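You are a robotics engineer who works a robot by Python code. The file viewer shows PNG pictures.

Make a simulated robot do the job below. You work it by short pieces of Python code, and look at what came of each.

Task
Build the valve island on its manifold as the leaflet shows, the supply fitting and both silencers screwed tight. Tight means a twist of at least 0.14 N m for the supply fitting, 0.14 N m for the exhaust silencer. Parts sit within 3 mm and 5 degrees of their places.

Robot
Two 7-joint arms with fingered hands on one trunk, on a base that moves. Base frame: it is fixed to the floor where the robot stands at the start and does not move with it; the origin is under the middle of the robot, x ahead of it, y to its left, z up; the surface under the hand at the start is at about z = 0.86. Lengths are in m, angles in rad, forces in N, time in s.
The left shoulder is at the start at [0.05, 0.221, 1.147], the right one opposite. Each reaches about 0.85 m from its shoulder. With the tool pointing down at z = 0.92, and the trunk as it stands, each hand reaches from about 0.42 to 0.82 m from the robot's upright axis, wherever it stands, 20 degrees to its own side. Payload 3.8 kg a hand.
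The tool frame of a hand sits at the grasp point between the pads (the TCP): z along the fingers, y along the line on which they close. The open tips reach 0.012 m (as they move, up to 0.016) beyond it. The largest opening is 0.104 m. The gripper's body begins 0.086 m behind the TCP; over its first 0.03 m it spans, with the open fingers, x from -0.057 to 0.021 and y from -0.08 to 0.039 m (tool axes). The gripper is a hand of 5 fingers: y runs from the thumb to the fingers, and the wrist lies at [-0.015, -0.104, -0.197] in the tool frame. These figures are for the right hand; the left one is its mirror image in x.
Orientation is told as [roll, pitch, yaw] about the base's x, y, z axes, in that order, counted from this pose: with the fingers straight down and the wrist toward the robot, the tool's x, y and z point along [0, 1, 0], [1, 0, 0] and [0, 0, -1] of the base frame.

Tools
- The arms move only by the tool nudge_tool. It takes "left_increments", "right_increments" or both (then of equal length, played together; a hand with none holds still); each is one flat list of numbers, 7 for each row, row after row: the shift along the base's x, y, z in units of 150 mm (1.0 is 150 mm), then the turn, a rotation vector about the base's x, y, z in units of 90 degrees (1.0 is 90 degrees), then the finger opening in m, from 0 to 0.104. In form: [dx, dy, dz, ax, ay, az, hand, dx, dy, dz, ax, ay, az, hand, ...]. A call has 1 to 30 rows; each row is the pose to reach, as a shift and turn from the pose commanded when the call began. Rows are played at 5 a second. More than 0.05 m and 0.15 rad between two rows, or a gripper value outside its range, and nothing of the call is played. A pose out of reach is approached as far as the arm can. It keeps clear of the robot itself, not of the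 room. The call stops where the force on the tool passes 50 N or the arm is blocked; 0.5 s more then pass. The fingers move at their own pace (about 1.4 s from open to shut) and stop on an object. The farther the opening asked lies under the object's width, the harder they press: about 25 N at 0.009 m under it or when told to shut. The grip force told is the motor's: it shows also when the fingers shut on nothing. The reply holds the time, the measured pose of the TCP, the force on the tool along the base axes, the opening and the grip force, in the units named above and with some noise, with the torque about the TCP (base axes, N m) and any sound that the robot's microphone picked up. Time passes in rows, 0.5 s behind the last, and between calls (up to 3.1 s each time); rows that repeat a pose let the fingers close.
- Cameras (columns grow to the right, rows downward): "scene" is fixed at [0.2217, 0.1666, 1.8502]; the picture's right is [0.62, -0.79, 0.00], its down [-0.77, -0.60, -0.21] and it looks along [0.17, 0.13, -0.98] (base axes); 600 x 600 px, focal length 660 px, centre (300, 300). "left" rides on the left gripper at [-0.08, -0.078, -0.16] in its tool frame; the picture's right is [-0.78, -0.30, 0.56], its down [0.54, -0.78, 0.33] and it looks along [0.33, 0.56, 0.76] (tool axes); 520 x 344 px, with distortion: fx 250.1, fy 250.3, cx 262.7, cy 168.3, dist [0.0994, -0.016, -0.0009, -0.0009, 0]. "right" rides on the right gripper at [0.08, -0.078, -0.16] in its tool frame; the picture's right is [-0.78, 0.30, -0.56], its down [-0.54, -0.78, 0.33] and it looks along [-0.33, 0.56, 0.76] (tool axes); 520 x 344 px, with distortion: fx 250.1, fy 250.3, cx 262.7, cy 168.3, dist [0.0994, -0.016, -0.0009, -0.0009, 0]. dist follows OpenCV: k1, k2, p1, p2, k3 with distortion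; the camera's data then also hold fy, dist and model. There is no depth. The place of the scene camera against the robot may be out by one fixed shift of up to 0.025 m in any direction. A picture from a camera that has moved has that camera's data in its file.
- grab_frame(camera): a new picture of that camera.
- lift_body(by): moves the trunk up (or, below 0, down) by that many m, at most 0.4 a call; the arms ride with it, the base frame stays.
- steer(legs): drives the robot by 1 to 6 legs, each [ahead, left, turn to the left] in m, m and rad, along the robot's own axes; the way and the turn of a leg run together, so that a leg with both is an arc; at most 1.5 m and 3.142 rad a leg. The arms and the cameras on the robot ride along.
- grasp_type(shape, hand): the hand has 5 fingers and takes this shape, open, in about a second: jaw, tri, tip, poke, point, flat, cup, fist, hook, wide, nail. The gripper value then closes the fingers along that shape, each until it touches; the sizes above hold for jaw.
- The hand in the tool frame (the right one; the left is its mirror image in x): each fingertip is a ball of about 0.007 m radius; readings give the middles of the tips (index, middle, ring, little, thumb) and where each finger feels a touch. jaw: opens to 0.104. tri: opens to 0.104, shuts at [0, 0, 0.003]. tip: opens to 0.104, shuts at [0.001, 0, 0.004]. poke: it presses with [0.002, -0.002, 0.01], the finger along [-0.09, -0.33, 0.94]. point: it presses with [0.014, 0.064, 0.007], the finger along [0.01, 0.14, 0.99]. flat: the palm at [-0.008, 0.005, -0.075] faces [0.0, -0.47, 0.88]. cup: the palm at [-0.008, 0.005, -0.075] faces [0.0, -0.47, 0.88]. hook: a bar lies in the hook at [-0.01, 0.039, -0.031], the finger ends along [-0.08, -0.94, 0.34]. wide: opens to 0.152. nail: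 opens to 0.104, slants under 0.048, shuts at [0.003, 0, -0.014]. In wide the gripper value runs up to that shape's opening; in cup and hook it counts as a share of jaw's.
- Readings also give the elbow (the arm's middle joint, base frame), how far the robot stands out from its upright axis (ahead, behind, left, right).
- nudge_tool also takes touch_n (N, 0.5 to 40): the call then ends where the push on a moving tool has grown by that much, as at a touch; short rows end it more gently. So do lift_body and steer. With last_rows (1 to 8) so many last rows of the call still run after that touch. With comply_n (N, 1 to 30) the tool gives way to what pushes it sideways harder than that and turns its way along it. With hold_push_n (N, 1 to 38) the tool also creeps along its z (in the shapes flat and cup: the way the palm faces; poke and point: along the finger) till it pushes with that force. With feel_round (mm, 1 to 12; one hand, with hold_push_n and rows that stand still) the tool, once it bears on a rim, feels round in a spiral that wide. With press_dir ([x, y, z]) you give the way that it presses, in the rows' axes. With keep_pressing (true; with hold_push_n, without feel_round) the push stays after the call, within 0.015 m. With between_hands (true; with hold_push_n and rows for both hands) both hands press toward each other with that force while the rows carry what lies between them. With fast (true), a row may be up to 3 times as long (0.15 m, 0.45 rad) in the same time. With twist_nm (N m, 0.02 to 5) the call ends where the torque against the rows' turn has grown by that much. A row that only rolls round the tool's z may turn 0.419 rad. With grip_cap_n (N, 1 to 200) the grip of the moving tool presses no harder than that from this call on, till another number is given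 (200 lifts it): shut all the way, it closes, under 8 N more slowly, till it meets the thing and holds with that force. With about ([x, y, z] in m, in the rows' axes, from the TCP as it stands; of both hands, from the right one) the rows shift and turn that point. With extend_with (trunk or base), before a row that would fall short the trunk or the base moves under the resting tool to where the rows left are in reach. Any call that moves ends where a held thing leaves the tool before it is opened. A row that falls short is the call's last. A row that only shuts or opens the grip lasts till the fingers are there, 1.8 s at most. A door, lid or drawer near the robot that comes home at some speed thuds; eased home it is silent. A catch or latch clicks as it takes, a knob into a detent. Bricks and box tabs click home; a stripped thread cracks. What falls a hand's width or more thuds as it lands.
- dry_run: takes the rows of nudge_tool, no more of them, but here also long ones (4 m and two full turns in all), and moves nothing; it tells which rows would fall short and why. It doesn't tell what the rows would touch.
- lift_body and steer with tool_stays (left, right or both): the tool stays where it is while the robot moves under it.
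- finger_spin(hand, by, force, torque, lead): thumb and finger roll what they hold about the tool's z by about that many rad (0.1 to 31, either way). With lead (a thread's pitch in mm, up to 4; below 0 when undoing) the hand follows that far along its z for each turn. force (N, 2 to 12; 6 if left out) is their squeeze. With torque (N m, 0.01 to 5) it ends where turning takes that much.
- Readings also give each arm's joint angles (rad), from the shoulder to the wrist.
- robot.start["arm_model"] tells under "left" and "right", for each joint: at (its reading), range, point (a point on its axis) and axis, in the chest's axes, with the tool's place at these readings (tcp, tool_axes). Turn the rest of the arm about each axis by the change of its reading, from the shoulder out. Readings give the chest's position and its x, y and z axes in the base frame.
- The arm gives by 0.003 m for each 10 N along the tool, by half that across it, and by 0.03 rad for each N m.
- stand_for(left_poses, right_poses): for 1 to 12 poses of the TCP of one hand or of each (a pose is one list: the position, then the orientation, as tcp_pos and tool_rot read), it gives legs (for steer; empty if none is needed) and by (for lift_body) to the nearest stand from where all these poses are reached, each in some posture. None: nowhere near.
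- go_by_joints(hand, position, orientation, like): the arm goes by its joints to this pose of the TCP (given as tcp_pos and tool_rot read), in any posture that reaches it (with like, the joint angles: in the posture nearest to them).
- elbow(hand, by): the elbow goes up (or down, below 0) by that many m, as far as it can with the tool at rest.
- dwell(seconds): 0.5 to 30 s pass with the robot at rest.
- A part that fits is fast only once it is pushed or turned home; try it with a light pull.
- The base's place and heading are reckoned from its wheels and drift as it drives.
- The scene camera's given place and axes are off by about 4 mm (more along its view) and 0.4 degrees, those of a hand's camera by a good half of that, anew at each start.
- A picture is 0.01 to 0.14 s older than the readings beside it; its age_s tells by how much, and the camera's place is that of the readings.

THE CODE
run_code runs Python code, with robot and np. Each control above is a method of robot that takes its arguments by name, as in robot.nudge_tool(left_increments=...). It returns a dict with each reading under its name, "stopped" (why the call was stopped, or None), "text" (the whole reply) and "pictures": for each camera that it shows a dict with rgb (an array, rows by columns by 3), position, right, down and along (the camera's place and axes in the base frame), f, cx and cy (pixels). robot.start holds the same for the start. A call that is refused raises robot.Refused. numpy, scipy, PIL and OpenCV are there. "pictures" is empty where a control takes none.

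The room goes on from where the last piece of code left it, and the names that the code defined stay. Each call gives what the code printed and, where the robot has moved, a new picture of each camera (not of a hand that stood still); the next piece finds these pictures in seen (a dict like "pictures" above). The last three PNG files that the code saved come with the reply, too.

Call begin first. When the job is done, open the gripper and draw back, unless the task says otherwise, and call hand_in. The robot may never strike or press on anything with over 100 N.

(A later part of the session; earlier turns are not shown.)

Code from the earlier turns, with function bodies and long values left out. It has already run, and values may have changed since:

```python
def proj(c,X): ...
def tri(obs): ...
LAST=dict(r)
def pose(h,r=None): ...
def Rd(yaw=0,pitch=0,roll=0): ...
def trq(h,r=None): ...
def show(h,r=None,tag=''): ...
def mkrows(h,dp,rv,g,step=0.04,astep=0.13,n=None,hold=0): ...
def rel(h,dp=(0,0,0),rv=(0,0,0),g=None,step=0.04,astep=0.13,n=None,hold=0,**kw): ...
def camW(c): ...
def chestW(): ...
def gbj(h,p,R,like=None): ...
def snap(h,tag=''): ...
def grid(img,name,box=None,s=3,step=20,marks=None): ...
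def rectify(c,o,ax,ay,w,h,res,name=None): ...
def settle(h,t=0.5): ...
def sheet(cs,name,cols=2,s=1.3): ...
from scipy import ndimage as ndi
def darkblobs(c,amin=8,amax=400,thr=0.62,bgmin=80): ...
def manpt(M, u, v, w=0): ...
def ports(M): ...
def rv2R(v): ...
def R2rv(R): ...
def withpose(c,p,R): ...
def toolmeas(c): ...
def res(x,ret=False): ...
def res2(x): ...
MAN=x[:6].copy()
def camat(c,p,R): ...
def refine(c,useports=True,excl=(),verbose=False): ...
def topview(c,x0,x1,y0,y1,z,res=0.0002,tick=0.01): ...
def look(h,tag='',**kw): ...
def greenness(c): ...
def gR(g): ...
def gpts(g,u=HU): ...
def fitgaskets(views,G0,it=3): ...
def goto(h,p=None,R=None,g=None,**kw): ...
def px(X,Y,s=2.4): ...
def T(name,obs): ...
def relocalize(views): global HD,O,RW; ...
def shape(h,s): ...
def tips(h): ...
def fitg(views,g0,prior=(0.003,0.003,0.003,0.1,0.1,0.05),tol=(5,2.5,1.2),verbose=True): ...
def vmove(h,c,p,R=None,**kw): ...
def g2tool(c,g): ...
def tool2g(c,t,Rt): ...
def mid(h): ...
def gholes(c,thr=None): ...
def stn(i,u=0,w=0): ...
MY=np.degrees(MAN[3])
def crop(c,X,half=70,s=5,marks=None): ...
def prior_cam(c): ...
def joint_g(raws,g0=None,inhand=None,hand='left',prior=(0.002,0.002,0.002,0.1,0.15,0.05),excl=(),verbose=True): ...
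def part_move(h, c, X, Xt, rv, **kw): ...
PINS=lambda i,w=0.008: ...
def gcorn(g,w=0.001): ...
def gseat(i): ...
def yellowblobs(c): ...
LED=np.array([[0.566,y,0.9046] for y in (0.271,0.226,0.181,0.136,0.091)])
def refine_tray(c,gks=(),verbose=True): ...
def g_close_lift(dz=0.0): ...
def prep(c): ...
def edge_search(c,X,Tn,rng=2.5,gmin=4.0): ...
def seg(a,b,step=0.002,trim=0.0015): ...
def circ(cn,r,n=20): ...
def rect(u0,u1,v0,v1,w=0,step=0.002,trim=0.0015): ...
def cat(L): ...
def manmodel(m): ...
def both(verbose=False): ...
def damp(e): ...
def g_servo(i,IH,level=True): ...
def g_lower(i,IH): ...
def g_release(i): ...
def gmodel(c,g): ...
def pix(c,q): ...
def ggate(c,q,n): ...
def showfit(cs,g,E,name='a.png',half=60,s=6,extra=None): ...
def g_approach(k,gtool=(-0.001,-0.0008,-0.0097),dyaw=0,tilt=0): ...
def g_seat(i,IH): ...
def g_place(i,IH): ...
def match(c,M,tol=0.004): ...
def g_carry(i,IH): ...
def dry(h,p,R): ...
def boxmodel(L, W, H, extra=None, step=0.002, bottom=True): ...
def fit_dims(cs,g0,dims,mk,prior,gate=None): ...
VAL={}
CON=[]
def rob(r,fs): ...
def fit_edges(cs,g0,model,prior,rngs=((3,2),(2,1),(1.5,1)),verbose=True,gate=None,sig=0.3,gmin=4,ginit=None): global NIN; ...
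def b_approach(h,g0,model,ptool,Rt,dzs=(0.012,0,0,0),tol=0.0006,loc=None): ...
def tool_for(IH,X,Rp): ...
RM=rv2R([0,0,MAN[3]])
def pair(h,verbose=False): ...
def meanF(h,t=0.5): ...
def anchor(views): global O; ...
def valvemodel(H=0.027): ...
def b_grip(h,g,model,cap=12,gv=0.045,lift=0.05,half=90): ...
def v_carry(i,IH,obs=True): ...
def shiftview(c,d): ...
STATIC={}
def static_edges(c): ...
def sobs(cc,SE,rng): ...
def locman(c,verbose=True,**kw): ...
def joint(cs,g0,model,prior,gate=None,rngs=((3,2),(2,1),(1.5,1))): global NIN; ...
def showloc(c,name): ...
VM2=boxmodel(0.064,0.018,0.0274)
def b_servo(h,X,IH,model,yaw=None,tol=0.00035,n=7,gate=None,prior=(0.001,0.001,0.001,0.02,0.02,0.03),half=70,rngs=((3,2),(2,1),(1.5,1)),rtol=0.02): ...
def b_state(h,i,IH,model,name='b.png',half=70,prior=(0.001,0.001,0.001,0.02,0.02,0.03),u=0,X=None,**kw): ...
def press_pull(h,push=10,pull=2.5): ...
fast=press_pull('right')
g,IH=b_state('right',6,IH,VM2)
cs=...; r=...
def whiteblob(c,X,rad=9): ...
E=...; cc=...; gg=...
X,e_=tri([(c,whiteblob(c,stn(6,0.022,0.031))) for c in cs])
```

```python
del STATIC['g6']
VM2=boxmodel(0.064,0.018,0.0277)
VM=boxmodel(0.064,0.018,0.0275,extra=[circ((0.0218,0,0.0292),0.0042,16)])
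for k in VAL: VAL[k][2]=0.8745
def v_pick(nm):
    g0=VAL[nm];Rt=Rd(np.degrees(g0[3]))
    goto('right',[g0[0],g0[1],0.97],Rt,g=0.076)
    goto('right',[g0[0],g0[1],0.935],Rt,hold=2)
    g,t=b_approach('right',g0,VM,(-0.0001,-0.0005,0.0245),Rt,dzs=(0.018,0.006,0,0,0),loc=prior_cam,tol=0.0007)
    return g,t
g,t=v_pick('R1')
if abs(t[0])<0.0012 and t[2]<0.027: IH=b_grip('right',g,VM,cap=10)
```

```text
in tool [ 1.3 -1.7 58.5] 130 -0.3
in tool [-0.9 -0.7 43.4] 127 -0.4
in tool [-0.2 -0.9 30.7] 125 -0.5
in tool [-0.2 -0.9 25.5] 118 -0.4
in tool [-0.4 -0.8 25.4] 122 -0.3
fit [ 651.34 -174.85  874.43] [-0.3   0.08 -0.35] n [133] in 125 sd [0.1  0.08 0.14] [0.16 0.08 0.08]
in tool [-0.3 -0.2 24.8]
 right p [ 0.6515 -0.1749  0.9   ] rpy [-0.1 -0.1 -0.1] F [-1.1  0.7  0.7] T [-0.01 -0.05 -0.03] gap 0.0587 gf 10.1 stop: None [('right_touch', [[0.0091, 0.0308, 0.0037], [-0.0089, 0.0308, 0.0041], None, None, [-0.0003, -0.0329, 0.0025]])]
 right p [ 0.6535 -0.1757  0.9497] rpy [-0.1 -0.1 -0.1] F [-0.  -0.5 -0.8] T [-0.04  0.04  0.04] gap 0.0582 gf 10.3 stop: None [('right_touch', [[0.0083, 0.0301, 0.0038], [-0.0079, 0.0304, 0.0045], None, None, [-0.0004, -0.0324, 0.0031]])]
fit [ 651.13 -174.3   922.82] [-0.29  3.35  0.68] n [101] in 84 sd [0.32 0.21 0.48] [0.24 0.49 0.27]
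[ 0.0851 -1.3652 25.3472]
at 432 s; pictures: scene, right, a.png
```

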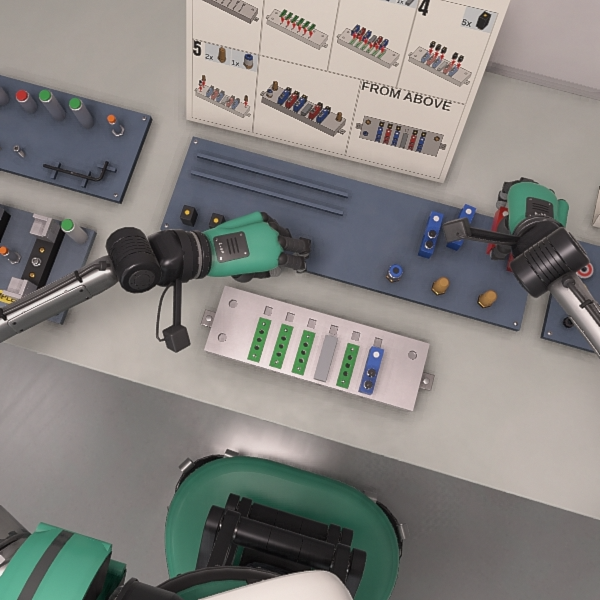

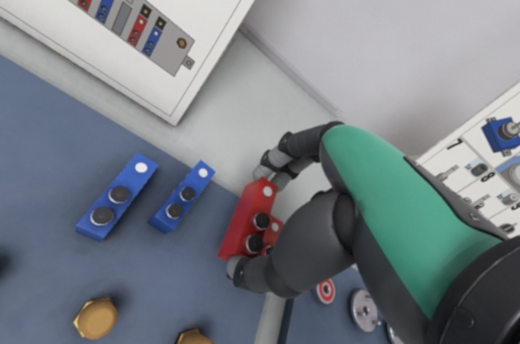

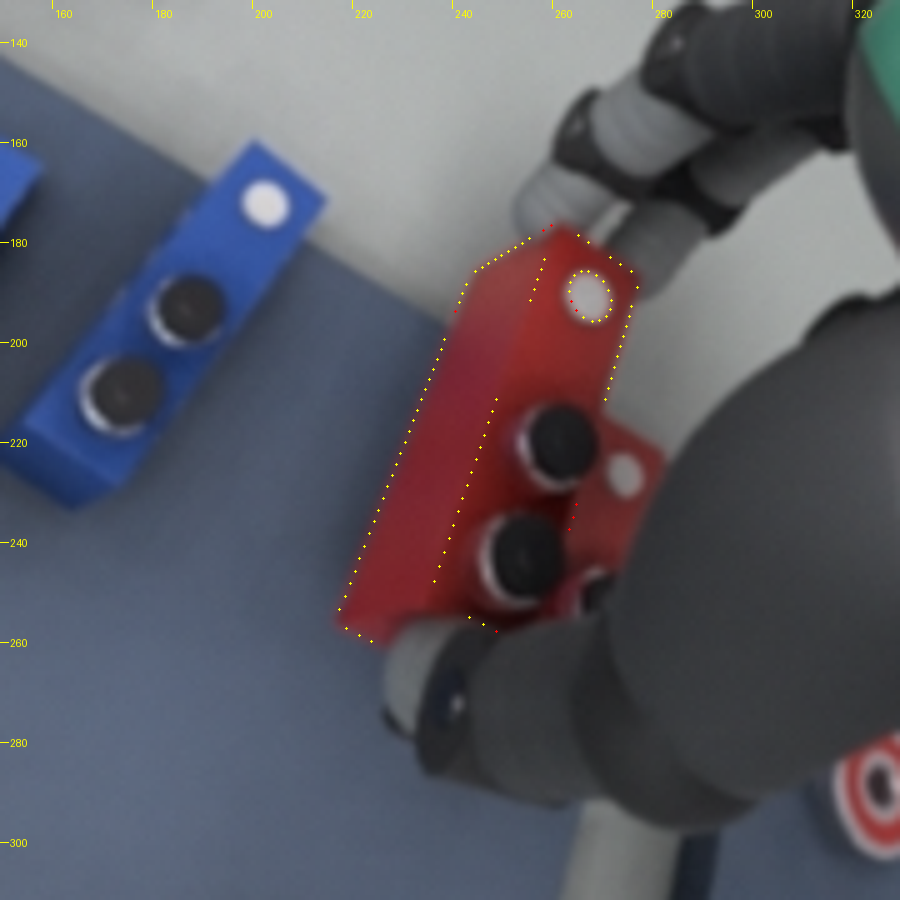

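```python
VS=boxmodel(0.064,0.018,0.0308)
def v_place(i,IH):
    IH=(IH[0]+[0,0.001,0],IH[1]@rv2R([0,-0.04,0]))
    v_carry(i,IH)
    IH,e,g=b_servo('right',stn(i,0,0.011),IH,VM2,n=6,tol=0.00045)
    if np.abs(e[:2]).max()>0.0008: print('not aligned');return IH,False
    r=rel('right',[0,0,-0.012],n=12,touch_n=4);show('right',r)
    cs=pair('right');z=tool2g(cs[0],*IH)[2]-MAN[2];print('z',z)
    if z>0.0052: b_state('right',i,IH,VM2);return IH,False
    fast=press_pull('right');print('fast',fast)
    if not fast: b_state('right',i,IH,VM2);return IH,False
    STATIC.pop('g%d'%i,None)
    rel('right',g=0.078,n=1,hold=3);rel('right',[0,0,0.05],n=4)
    goto('right',stn(i)+[0.07,-0.08,0.075],Rd(60,-10),hold=2)
    cs=pair('right');gg,E,cc=joint(cs,np.r_[stn(i,0,0.0),MAN[3],0,0],VS,(0.002,0.002,0.002,0.05,0.05,0.1))
    print('final',((gg[:3]-stn(i))*1000).round(2),np.degrees(R2rv(gR(gg)@RM.T)).round(2),NIN);showfit(cc,gg,E,'b.png',half=70,s=5)
    X,e_=tri([(c,whiteblob(c,stn(i,0.022,0.0325))) for c in cs]);print('dot',((X-stn(i))*1000).round(2))
    return IH,True
IH,ok=v_place(5,IH)
```

```text
right p [ 0.4136 -0.0168  0.9448] rpy [-0.7 -1.7  0.1] F [ 0.5  0.2 -0.7] T [-0.01  0.    0.  ] gap 0.0581 gf 10.7 stop: None [('right_touch', [[0.0095, 0.0314, 0.0037], [-0.0085, 0.0307, 0.0039], None, None, [-0.0011, -0.0326, 0.0028]])]
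[2.142, 0.513, -1.932, 2.271, 1.087, -1.367, 1.84]
left edges 379 / 424 shift [ 0.3 -0.7 -0.7  0.1 -0.8 -0.3]
right edges 392 / 406 shift [ 0.8 -0.3  0.5  1.1  1.1  0.6]
  err [ -0.73  -0.95 -16.49] [-1.02  0.51 -1.99] 151/182 inhand [ 0.1 -1.4 25.8]
  err [-0.72 -0.65 -1.41] [-0.37  0.92 -0.12] 145/189 inhand [ 0.4 -1.3 25.9]
  err [-0.39 -0.6   0.32] [-0.   -0.09  0.32] 155/187 inhand [ 0.4 -1.3 25.9]
  err [-0.31 -1.13  0.12] [-0.42 -0.16  1.25] 140/164 inhand [ 1.  -1.4 25.7]
  err [0.1  0.45 0.03] [-0.7  -0.47 -0.79] 153/189 inhand [ 0.4 -1.7 25.5]
  err [-0.27  0.21 -0.43] [ 1.69  0.11 -0.28] 156/188 inhand [ 0.1 -1.5 25.3]
 right p [ 0.4137 -0.0184  0.9209] rpy [-2.1 -0.9 -1. ] F [-0.2 -1.3  0.3] T [-0.01  0.07 -0.02] gap 0.0581 gf 9.7 stop: stopped in row 12 (right hand): the force on the tool changed by as much as was asked; the commanded pose now lies on the row's line, as far along as the tool got [('right_touch', [[0.0091, 0.0316, 0.0045], [-0.0074, 0.0308, 0.0021], None, None, [-0.0005, -0.0343, 0.0034]]), ('heard', 'snap')]
z 0.002983288065593337
push [-0.9 -1.8  8. ] [ 0.4142 -0.0179  0.9186] None
pull [-1.1 -0.2 -4.1] [ 0.4151 -0.018   0.9216] None 4
fast True
final [ 0.38  3.02 -0.11] [ 4.29 -0.33 -0.28] 126/159
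dot [21.89 -0.17 32.59]
at 459 s; pictures: scene, right, left, a.png, b.png
```

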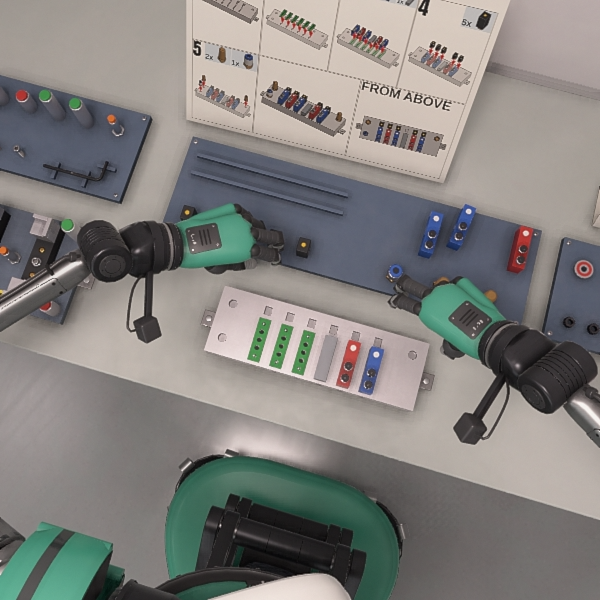

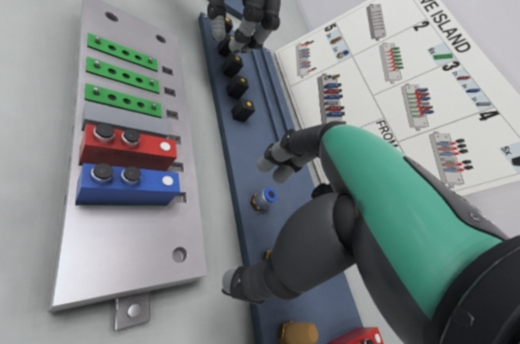

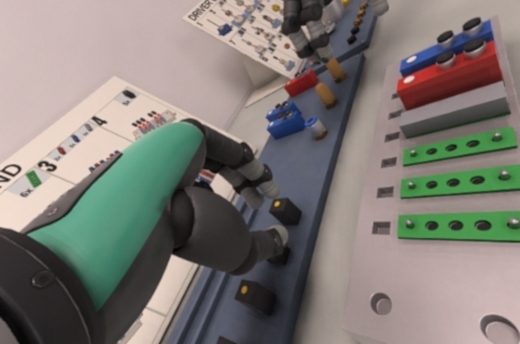

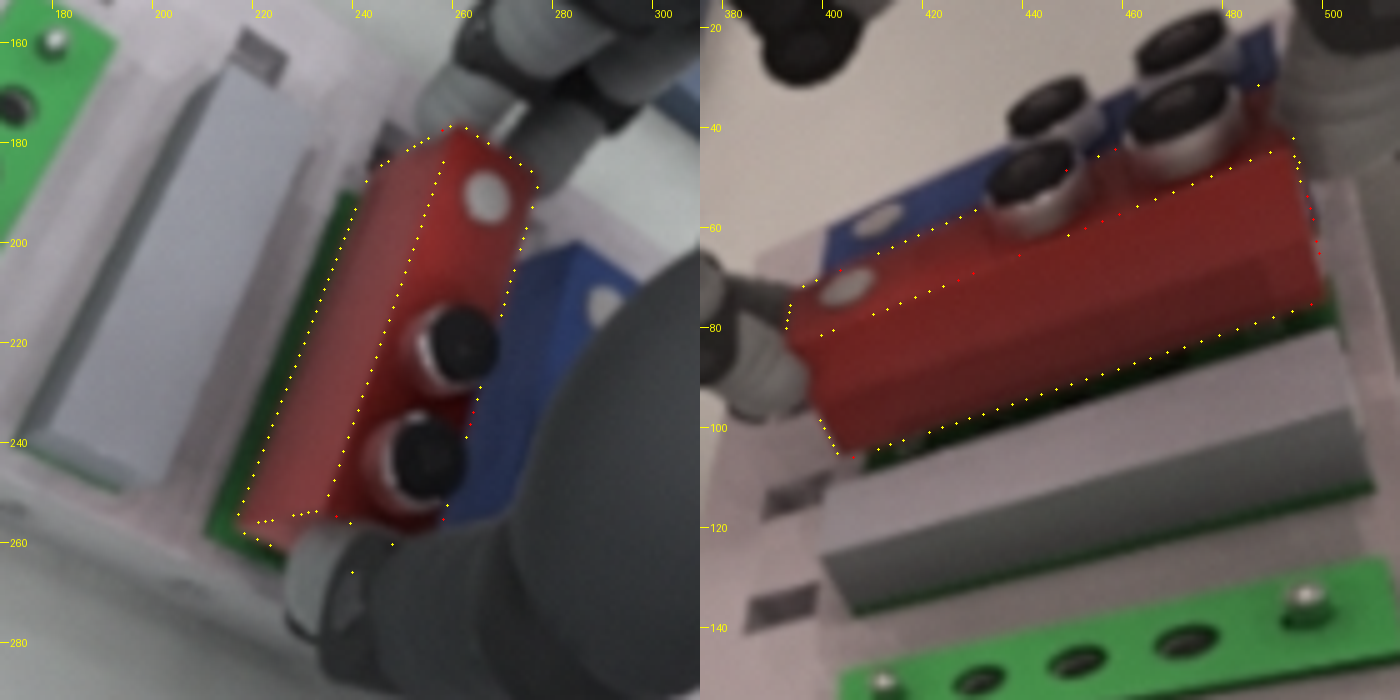

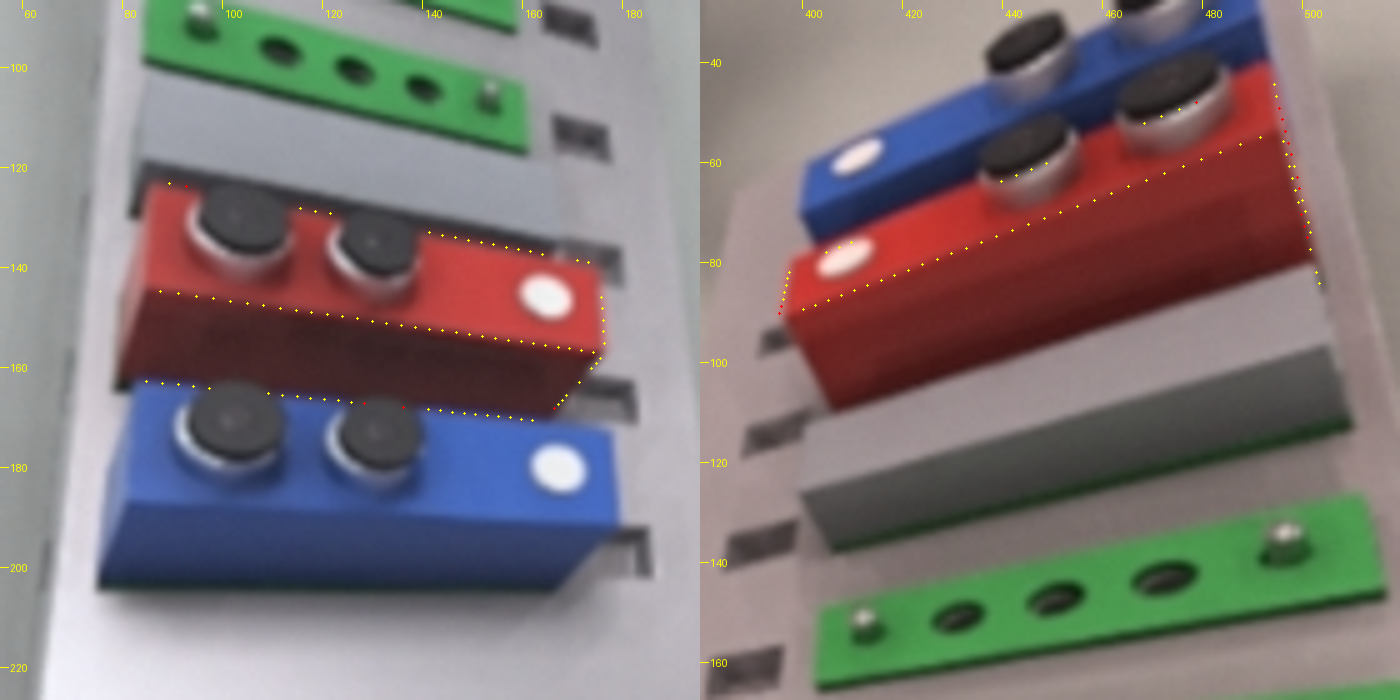

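```python
def vtop(c,g):
    return cat(rect(-0.0318,0.0318,-0.0089,0.0089,0.0309,0.003,0.003)+[circ((0.0218,0,0.0325),0.0042,16)])
for i in (5,6): STATIC['v%d'%i]=(np.r_[stn(i),MAN[3],0,0],vtop,None)
VS=boxmodel(0.064,0.018,0.0308,bottom=False,extra=[circ((0.0218,0,0.0325),0.0042,16)])
g,t=v_pick('B1')
if abs(t[0])<0.0012 and t[2]<0.027:
    IH=b_grip('right',g,VM,cap=10)
    if LAST['right_finger_gap']>0.055: IH,ok=v_place(3,IH)
```

```text
in tool [-0.3 -0.6 56.4] 108 -1.4
in tool [-1.1 -1.7 44.5] 95 -1.2
in tool [-1.1 -0.2 30.7] 98 -1.4
in tool [-0.5 -0.6 25.6] 104 -1.3
in tool [-0.7 -0.6 25.7] 98 -1.3
fit [636.8  -87.08 874.49] [-1.33  0.07 -0.04] n [115] in 101 sd [0.11 0.08 0.14] [0.15 0.08 0.08]
in tool [ 0.1 -1.1 25.6]
 right p [ 0.638  -0.0866  0.9008] rpy [ 0.1  0.1 -1.7] F [ 1.1  0.9 -0.6] T [0.   0.01 0.  ] gap 0.059 gf 10.0 stop: None [('right_touch', [[0.0087, 0.0296, 0.0043], [-0.0082, 0.0304, 0.0042], None, None, [-0.0003, -0.0343, 0.0026]])]
 right p [ 0.6386 -0.0874  0.9514] rpy [ 0.2  0.1 -1.7] F [ 1.  -0.3 -0.9] T [ 0.02  0.   -0.01] gap 0.0591 gf 10.4 stop: None [('right_touch', [[0.0094, 0.0305, 0.0042], [-0.008, 0.0294, 0.0039], None, None, [-0.0001, -0.0337, 0.0029]])]
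fit [635.84 -86.66 924.66] [-2.39  3.48  1.6 ] n [93] in 77 sd [0.28 0.19 0.46] [0.26 0.55 0.25]
[ 0.6787 -2.1775 25.9314]
 right p [0.4145 0.0474 0.9474] rpy [-1.4 -1.4  0.2] F [ 0.6  0.1 -0.9] T [0.01 0.03 0.  ] gap 0.0591 gf 9.9 stop: None [('right_touch', [[0.009, 0.0303, 0.0045], [-0.0077, 0.0302, 0.0044], None, None, [-0.0004, -0.0339, 0.0032]])]
[2.218, 0.222, -1.984, 2.091, 1.206, -1.285, 1.939]
left edges 334 / 373 shift [ 1.2 -0.7  0.3 -0.9 -0.4 -0.3]
right edges 326 / 354 shift [-0.1 -0.2  0.2  1.8  1.1 -0.2]
  err [  0.34  -0.67 -16.92] [-0.19  0.88 -0.84] 154/193 inhand [ 0.9 -1.8 26.4]
  err [-0.43 -0.36 -0.53] [ 0.45  0.18 -0.52] 144/188 inhand [ 0.4 -1.5 26.5]
  err [-0.51  0.48 -1.06] [ 0.41  0.33 -0.74] 141/171 inhand [ 0.5 -1.8 26.4]
  err [ 0.19  0.06 -0.2 ] [ 0.48  0.49 -0.06] 150/196 inhand [ 0.4 -1.4 26.6]
 right p [0.4144 0.0467 0.9229] rpy [-1.5 -0.6 -1. ] F [ 1.4 -0.7 -0.1] T [-0.04  0.07 -0.01] gap 0.0592 gf 10.0 stop: stopped in row 12 (right hand): the force on the tool changed by as much as was asked; the commanded pose now lies on the row's line, as far along as the tool got [('right_touch', [[0.0094, 0.0298, 0.0042], [-0.0077, 0.0304, 0.004], None, None, [0.0, -0.0337, 0.0039]]), ('heard', 'snap')]
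z 0.0028134844978071616
push [ 0.5 -1.7  9.1] [0.4143 0.0474 0.9201] None
pull [ 1.9 -0.3 -4.5] [0.4149 0.0474 0.9229] None 4
fast True
final [ 0.27  0.86 -0.  ] [ 1.   -0.31 -0.06] 139/176
dot [21.86 -0.06 32.65]
at 495 s; pictures: scene, right, left, a.png, b.png
```

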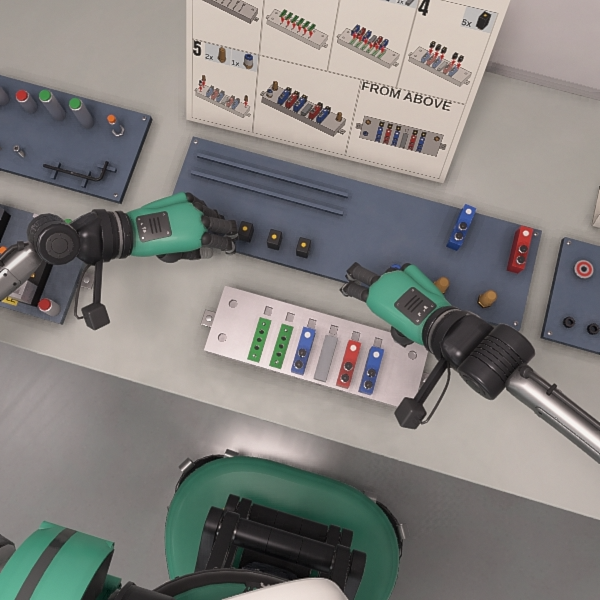

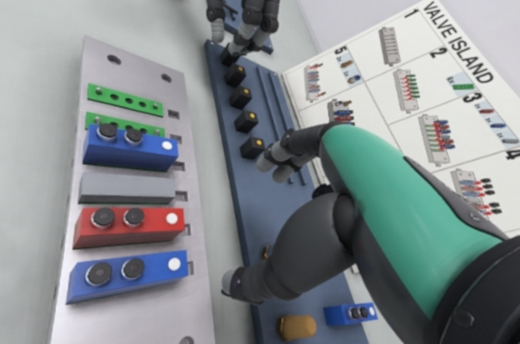

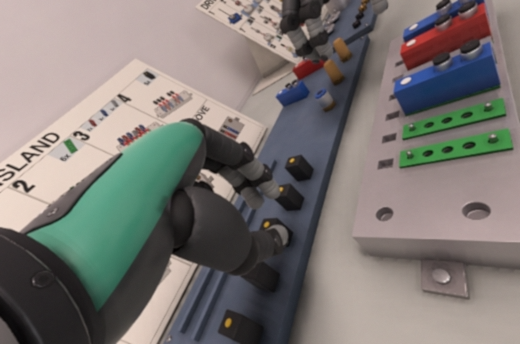

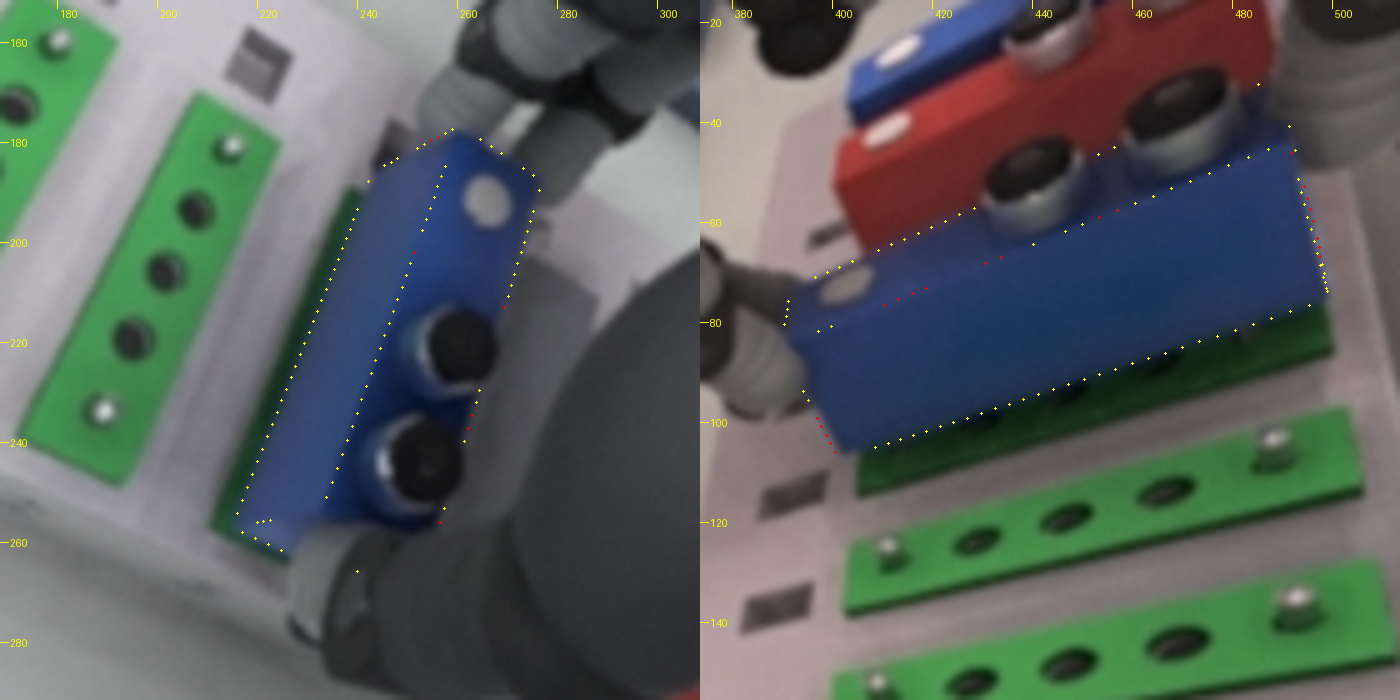

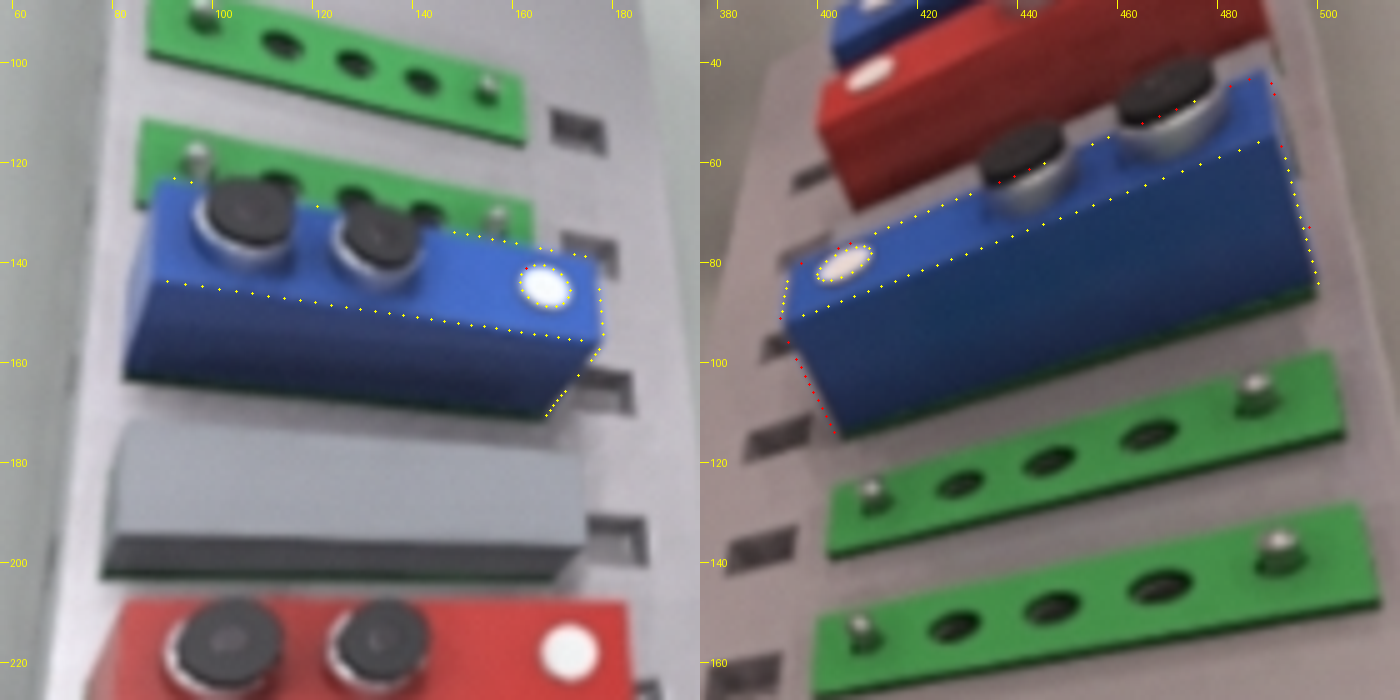

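```python
STATIC['v3']=(np.r_[stn(3),MAN[3],0,0],vtop,None)
g,t=v_pick('R2')
if abs(t[0])<0.0012 and t[2]<0.027:
    IH=b_grip('right',g,VM,cap=10)
    if LAST['right_finger_gap']>0.055: IH,ok=v_place(2,IH)
```

```text
in tool [-0.6  1.6 58.7] 119 -0.3
in tool [-1.1 -1.1 44.3] 111 -0.4
in tool [-0.9 -1.4 30.2] 95 -0.3
in tool [-0.5 -0.8 25.4] 105 -0.4
in tool [-0.7 -0.9 25.5] 106 -0.4
fit [ 650.55 -219.67  874.37] [-0.48  0.08 -0.32] n [116] in 103 sd [0.1  0.09 0.14] [0.18 0.08 0.08]
in tool [ 0.6 -0.5 24. ]
 right p [ 0.6516 -0.22    0.899 ] rpy [-0.1  0.  -0.2] F [ 0.1  0.6 -0.3] T [ 0.01 -0.04  0.  ] gap 0.0592 gf 9.9 stop: None [('right_touch', [[0.0082, 0.0323, 0.0039], [-0.0086, 0.0321, 0.0044], None, None, [-0.0004, -0.0324, 0.0025]])]
 right p [ 0.6505 -0.2199  0.9495] rpy [-0.1  0.1 -0.2] F [ 0.   0.1 -1. ] T [0.01 0.03 0.01] gap 0.0592 gf 10.3 stop: None [('right_touch', [[0.0077, 0.0319, 0.0043], [-0.0076, 0.0316, 0.0038], None, None, [0.0011, -0.0321, 0.0028]])]
fit [ 650.15 -219.35  924.59] [-0.69  2.45 -0.2 ] n [115] in 91 sd [0.32 0.21 0.47] [0.27 0.57 0.28]
[ 0.6796 -0.7448 24.7423]
 right p [0.4136 0.0821 0.9478] rpy [ 0.  -0.5  0.3] F [-0.  -0.5 -0.6] T [-0.   -0.03  0.  ] gap 0.0592 gf 9.9 stop: None [('right_touch', [[0.0077, 0.0321, 0.0039], [-0.0074, 0.0324, 0.004], None, None, [0.0012, -0.0323, 0.0028]])]
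[2.183, 0.141, -1.929, 2.0, 1.236, -1.306, 1.932]
left edges 279 / 318 shift [ 0.9 -0.3 -1.1 -1.1 -1.3  1.3]
right edges 267 / 291 shift [-0.1 -0.4 -0.4  0.1  1.6 -1.3]
  err [  0.11  -2.17 -18.64] [-0.06  0.2  -1.02] 152/190 inhand [ 0.7 -0.4 25.2]
  err [ 0.09 -0.89 -1.46] [ 0.28  0.71 -0.73] 149/192 inhand [ 0.7 -0.2 24.9]
  err [-0.1  -0.34  0.08] [ 0.04 -0.07 -0.08] 146/196 inhand [ 0.6 -0.2 25. ]
 right p [0.4133 0.0798 0.9195] rpy [ 0.2  0.1 -0.7] F [ 0.1 -2.4  2. ] T [-0.04  0.01 -0.01] gap 0.0592 gf 9.7 stop: stopped in row 11 (right hand): the force on the tool changed by as much as was asked; the commanded pose now lies on the row's line, as far along as the tool got [('right_touch', [[0.0079, 0.031, 0.0037], [-0.0082, 0.0313, 0.0041], None, None, [0.0002, -0.0322, 0.0032]])]
z 0.0024430011560944154
push [-0.2 -3.   8.7] [0.4144 0.0806 0.9189] snap
pull [ 0.2 -1.7 -3. ] [0.4129 0.0808 0.9212] None 4
fast True
final [ 0.26  1.16 -0.03] [ 1.65 -0.4  -0.31] 134/172
dot [21.9  -0.01 32.56]
at 532 s; pictures: scene, right, left, a.png, b.png
```

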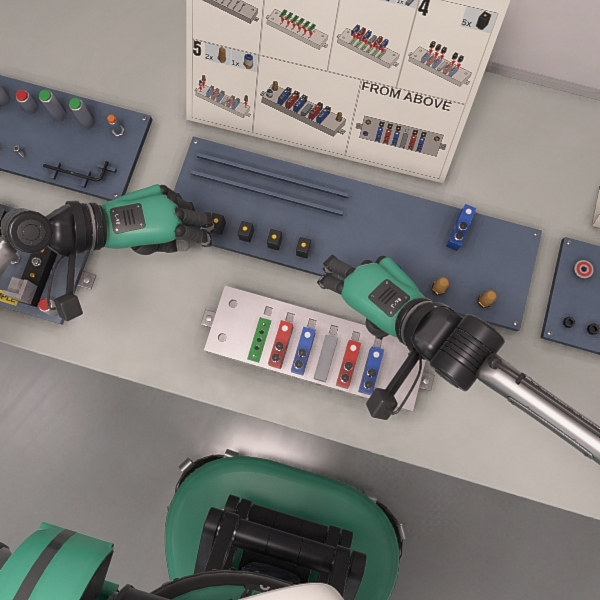

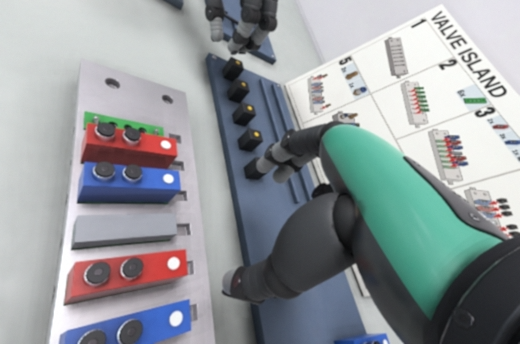

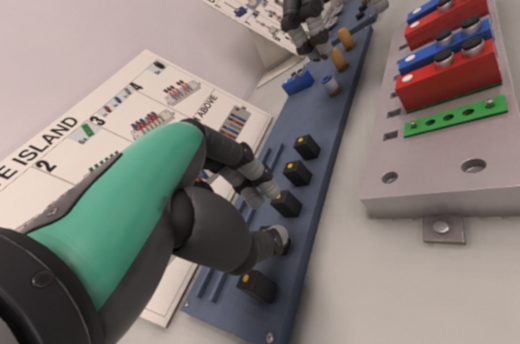

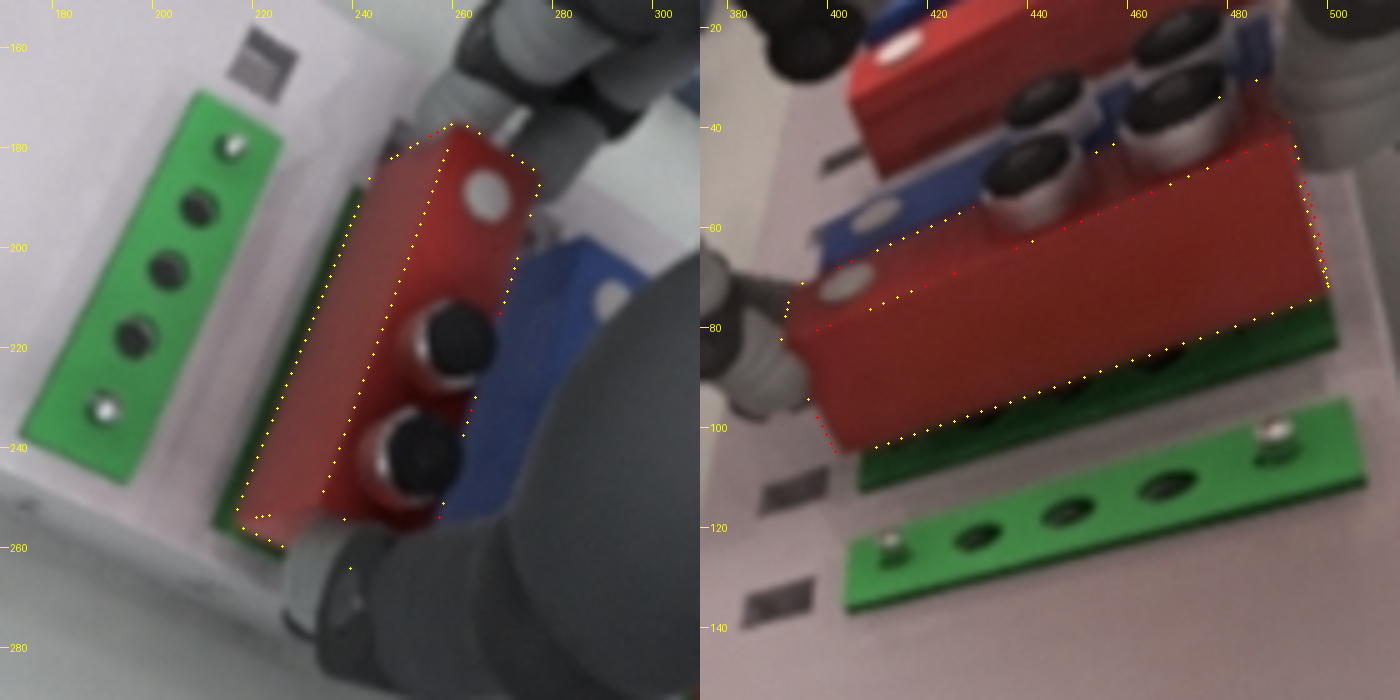

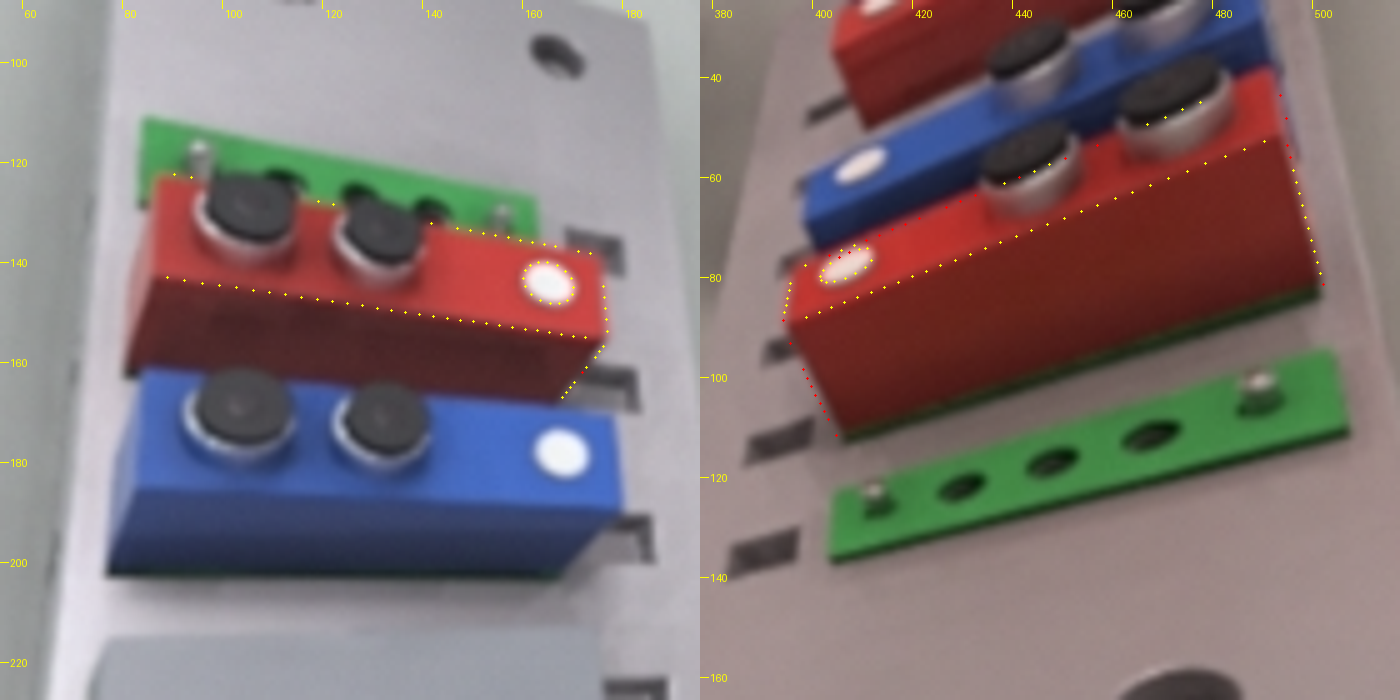

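```python
STATIC['v2']=(np.r_[stn(2),MAN[3],0,0],vtop,None)
g,t=v_pick('B2')
if abs(t[0])<0.0012 and t[2]<0.027:
    IH=b_grip('right',g,VM,cap=10)
    if LAST['right_finger_gap']>0.055: IH,ok=v_place(1,IH)
```

```text
in tool [-0.2 -1.4 59.1] 103 -7.8
in tool [-0.8 -0.9 44.2] 89 -7.9
in tool [-0.3  0.3 31.1] 101 -7.9
in tool [-0.4 -0.4 23.7] 86 -7.9
in tool [ 0.5 -0.3 25. ] 90 -7.9
fit [ 661.16 -127.68  874.38] [-7.86  0.06 -0.04] n [112] in 94 sd [0.09 0.09 0.14] [0.16 0.08 0.08]
in tool [ 0.5 -0.3 25.1]
 right p [ 0.6624 -0.1286  0.9003] rpy [ 0.1  0.2 -7.9] F [ 0.3 -0.1 -0.5] T [-0.04 -0.01  0.04] gap 0.0586 gf 10.2 stop: None [('right_touch', [[0.0095, 0.0305, 0.0037], [-0.0074, 0.031, 0.0045], None, None, [-0.0002, -0.0338, 0.0033]])]
 right p [ 0.6615 -0.128   0.9504] rpy [ 0.1  0.2 -7.9] F [ 0.7 -0.2 -1. ] T [0.02 0.01 0.02] gap 0.0588 gf 10.0 stop: None [('right_touch', [[0.0092, 0.0292, 0.004], [-0.0079, 0.0313, 0.0037], None, None, [0.0003, -0.0346, 0.003]])]
fit [ 659.98 -126.89  923.44] [-7.46  1.77  1.29] n [114] in 100 sd [0.24 0.2  0.4 ] [0.29 0.66 0.24]
[ 1.0621 -1.595  26.0568]
 right p [0.413  0.1133 0.9472] rpy [-1.7  0.5 -0.3] F [1.1 0.9 0.1] T [ 0.02 -0.02  0.01] gap 0.0587 gf 10.4 stop: None [('right_touch', [[0.0072, 0.0302, 0.0038], [-0.0072, 0.0295, 0.0031], None, None, [-0.0004, -0.034, 0.0033]])]
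[2.227, 0.005, -1.937, 1.873, 1.342, -1.285, 1.909]
left edges 233 / 267 shift [ 0.4 -1.4 -0.3  1.3  0.1 -0.7]
right edges 182 / 214 shift [ 0.6 -0.7 -0.6  0.2  0.5 -1.4]
  err [  1.43  -0.17 -17.39] [ 0.06  0.37 -1.  ] 146/183 inhand [ 1.4 -1.3 25.4]
  err [-0.06  0.45 -0.11] [ 1.11 -0.23 -0.19] 147/193 inhand [ 1.1 -1.5 25.5]
 right p [0.4151 0.1123 0.9206] rpy [-1.5  0.6 -0.9] F [-0.2 -1.2  1.5] T [ 0.03 -0.07  0.01] gap 0.0586 gf 10.2 stop: stopped in row 12 (right hand): the force on the tool changed by as much as was asked; the commanded pose now lies on the row's line, as far along as the tool got [('right_touch', [[0.0094, 0.0292, 0.0046], [-0.0073, 0.0299, 0.0041], None, None, [0.0, -0.0338, 0.0032]]), ('heard', 'snap')]
z 0.0027006994845196752
push [-1.3 -1.6  8.8] [0.4157 0.1126 0.9205] None
pull [-0.8 -0.3 -4.2] [0.415  0.1119 0.9209] None 4
fast True
final [ 0.01 -1.08  0.27] [-1.62 -0.32  0.05] 149/167
dot [21.89 -0.08 32.51]
at 566 s; pictures: scene, right, left, a.png, b.png
```

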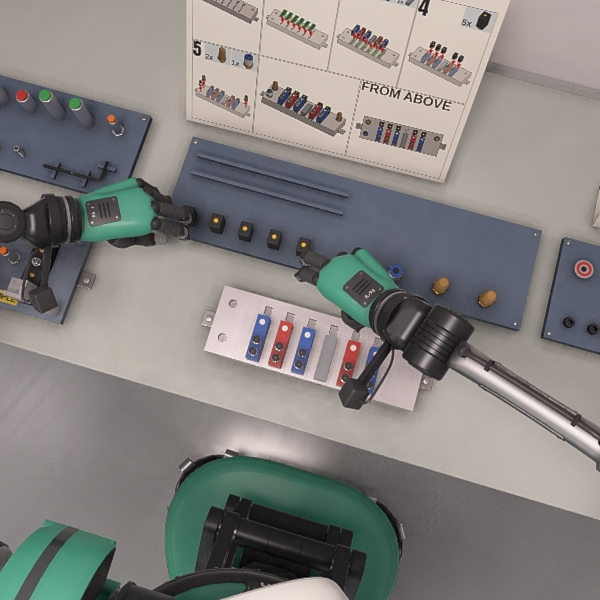

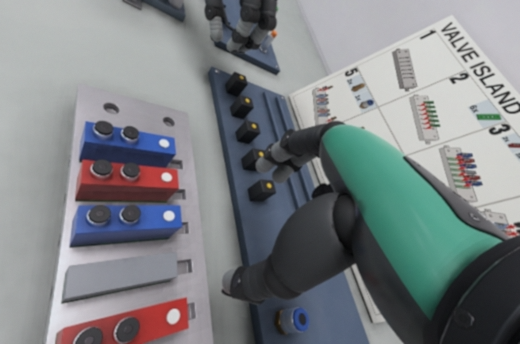

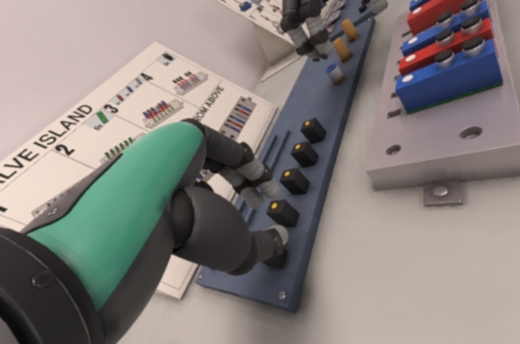

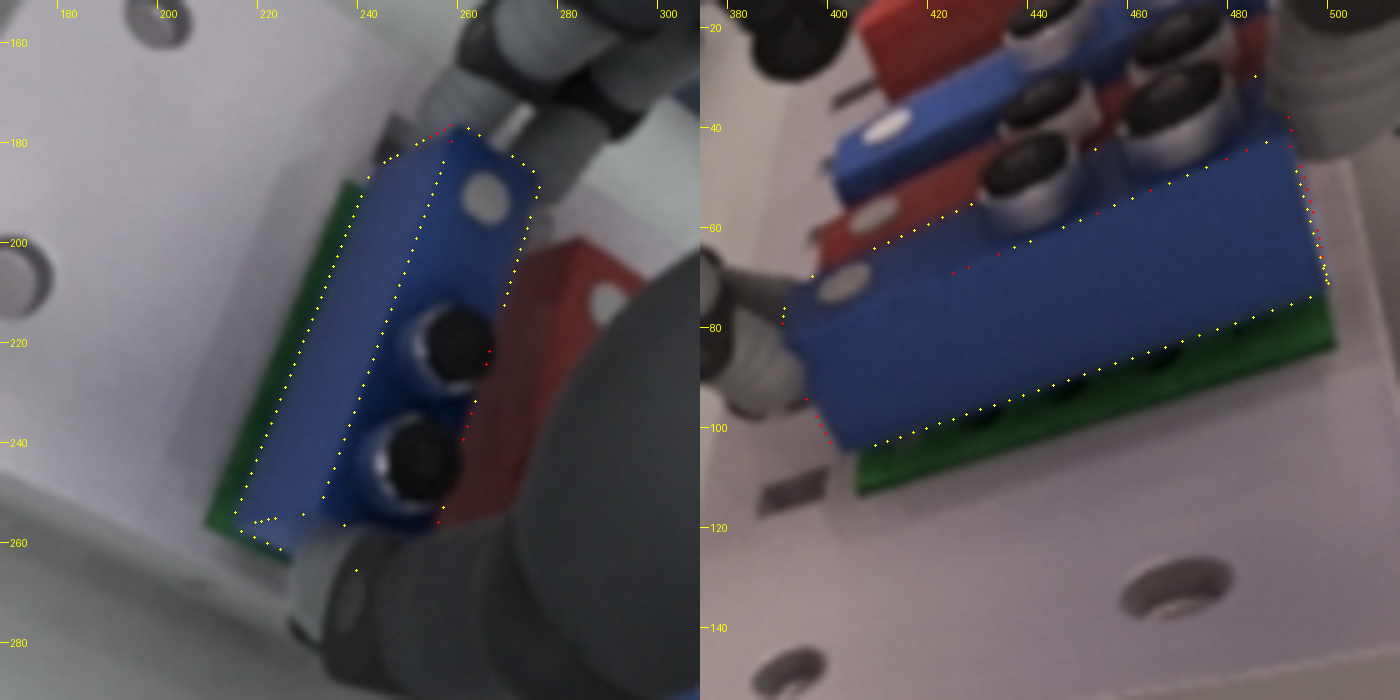

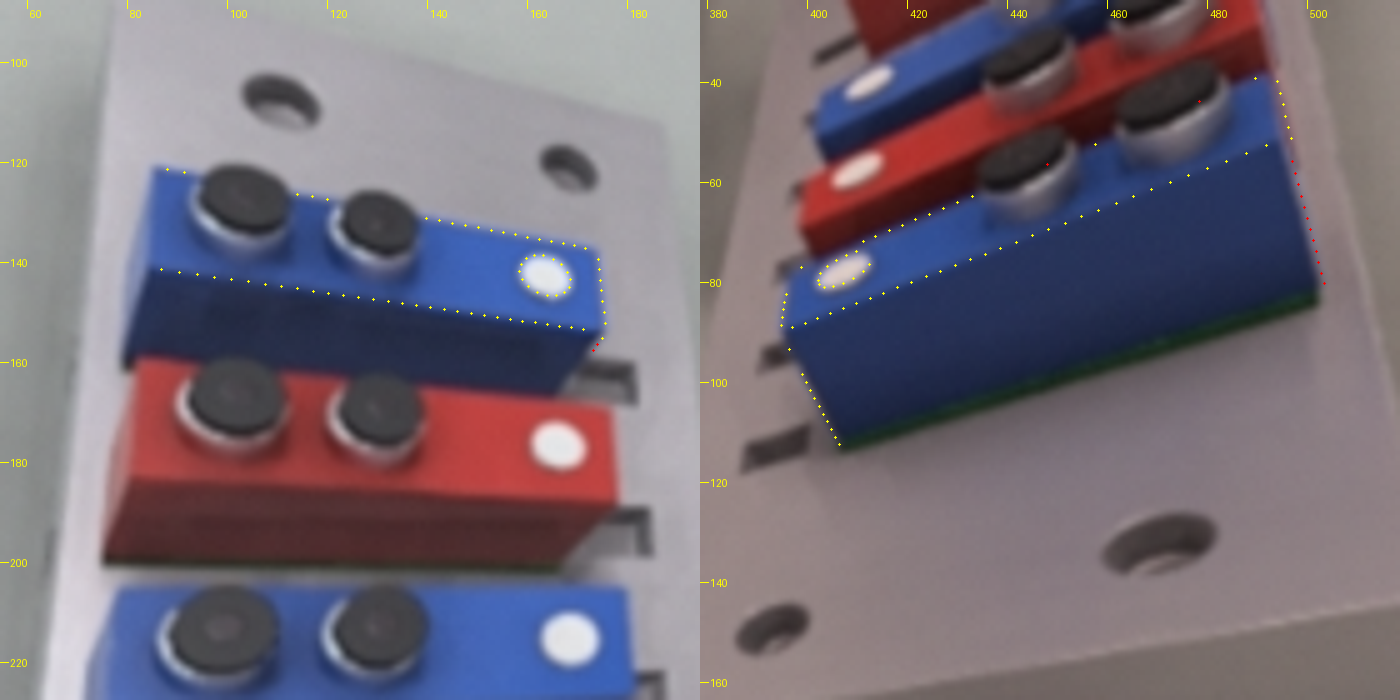

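```python
STATIC['v1']=(np.r_[stn(1),MAN[3],0,0],vtop,None)
def btop(c,g): return cat(rect(-0.0318,0.0318,-0.0089,0.0089,0.0169,0.003,0.003))
STATIC['blank']=(np.r_[stn(4),MAN[3],0,0],btop,None)
print(STATIC.keys())
r=goto('right',[0.55,-0.15,0.98],Rd(80,-20),g=0.02)
CH=0.0285
CM=boxmodel(0.0217,0.0177,CH,extra=[circ((0,0,CH+0.0009),0.0033,16)],step=0.0015)
for k in range(5): CON[k]=np.r_[LED[k,:2],0.875,MAN[3],0,0]
def c_pick(k):
    g0=CON[k];Rt=Rd(-90+MY)
    p0=pose('left')[0]
    if p0[2]<0.955: rel('left',[0,0,0.965-p0[2]])
    goto('left',[g0[0],g0[1],0.965],Rt,g=0.027)
    goto('left',[g0[0],g0[1],0.93],Rt,hold=2)
    return b_approach('left',g0,CM,(0.0003,-0.0005,0.0275),Rt,dzs=(0.014,0,0,0),tol=0.0007)
g,t=c_pick(0);print(LAST['left_joint angles'],tips('left')[[0,1,4]])
```

```text
dict_keys(['v5', 'v6', 'v3', 'v2', 'v1', 'blank'])
in tool [ 2.3  2.4 54.8] 60 1.2
in tool [-0.   0.  40.7] 55 0.8
 left p [0.5677 0.2711 0.9055] rpy [  0.   -0.1 -89.9] F [-0.7  0.9  0.3] T [-0.05  0.01  0.02] gap 0.0252 gf 0.1 stop: stopped in row 5 (left hand): the force on the tool changed by as much as was asked; the commanded pose now lies on the row's line, as far along as the tool got [('left_touch', [None, [0.0079, 0.0357, 0.0016], None, None, None])]
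fit [566.52 270.98 874.94] [-0.04 -0.05  0.04] n [99] in 64 sd [0.11 0.12 0.15] [0.54 0.08 0.08]
in tool [-1.4 -0.5 31.1]
[1.421, 0.871, -1.203, 1.152, 1.969, -1.464, -1.344] [[-0.0088  0.021   0.0043]
 [ 0.0091  0.0198  0.0043]
 [ 0.0004 -0.0217  0.0028]]
at 574 s; pictures: scene, right, left, a.png
```

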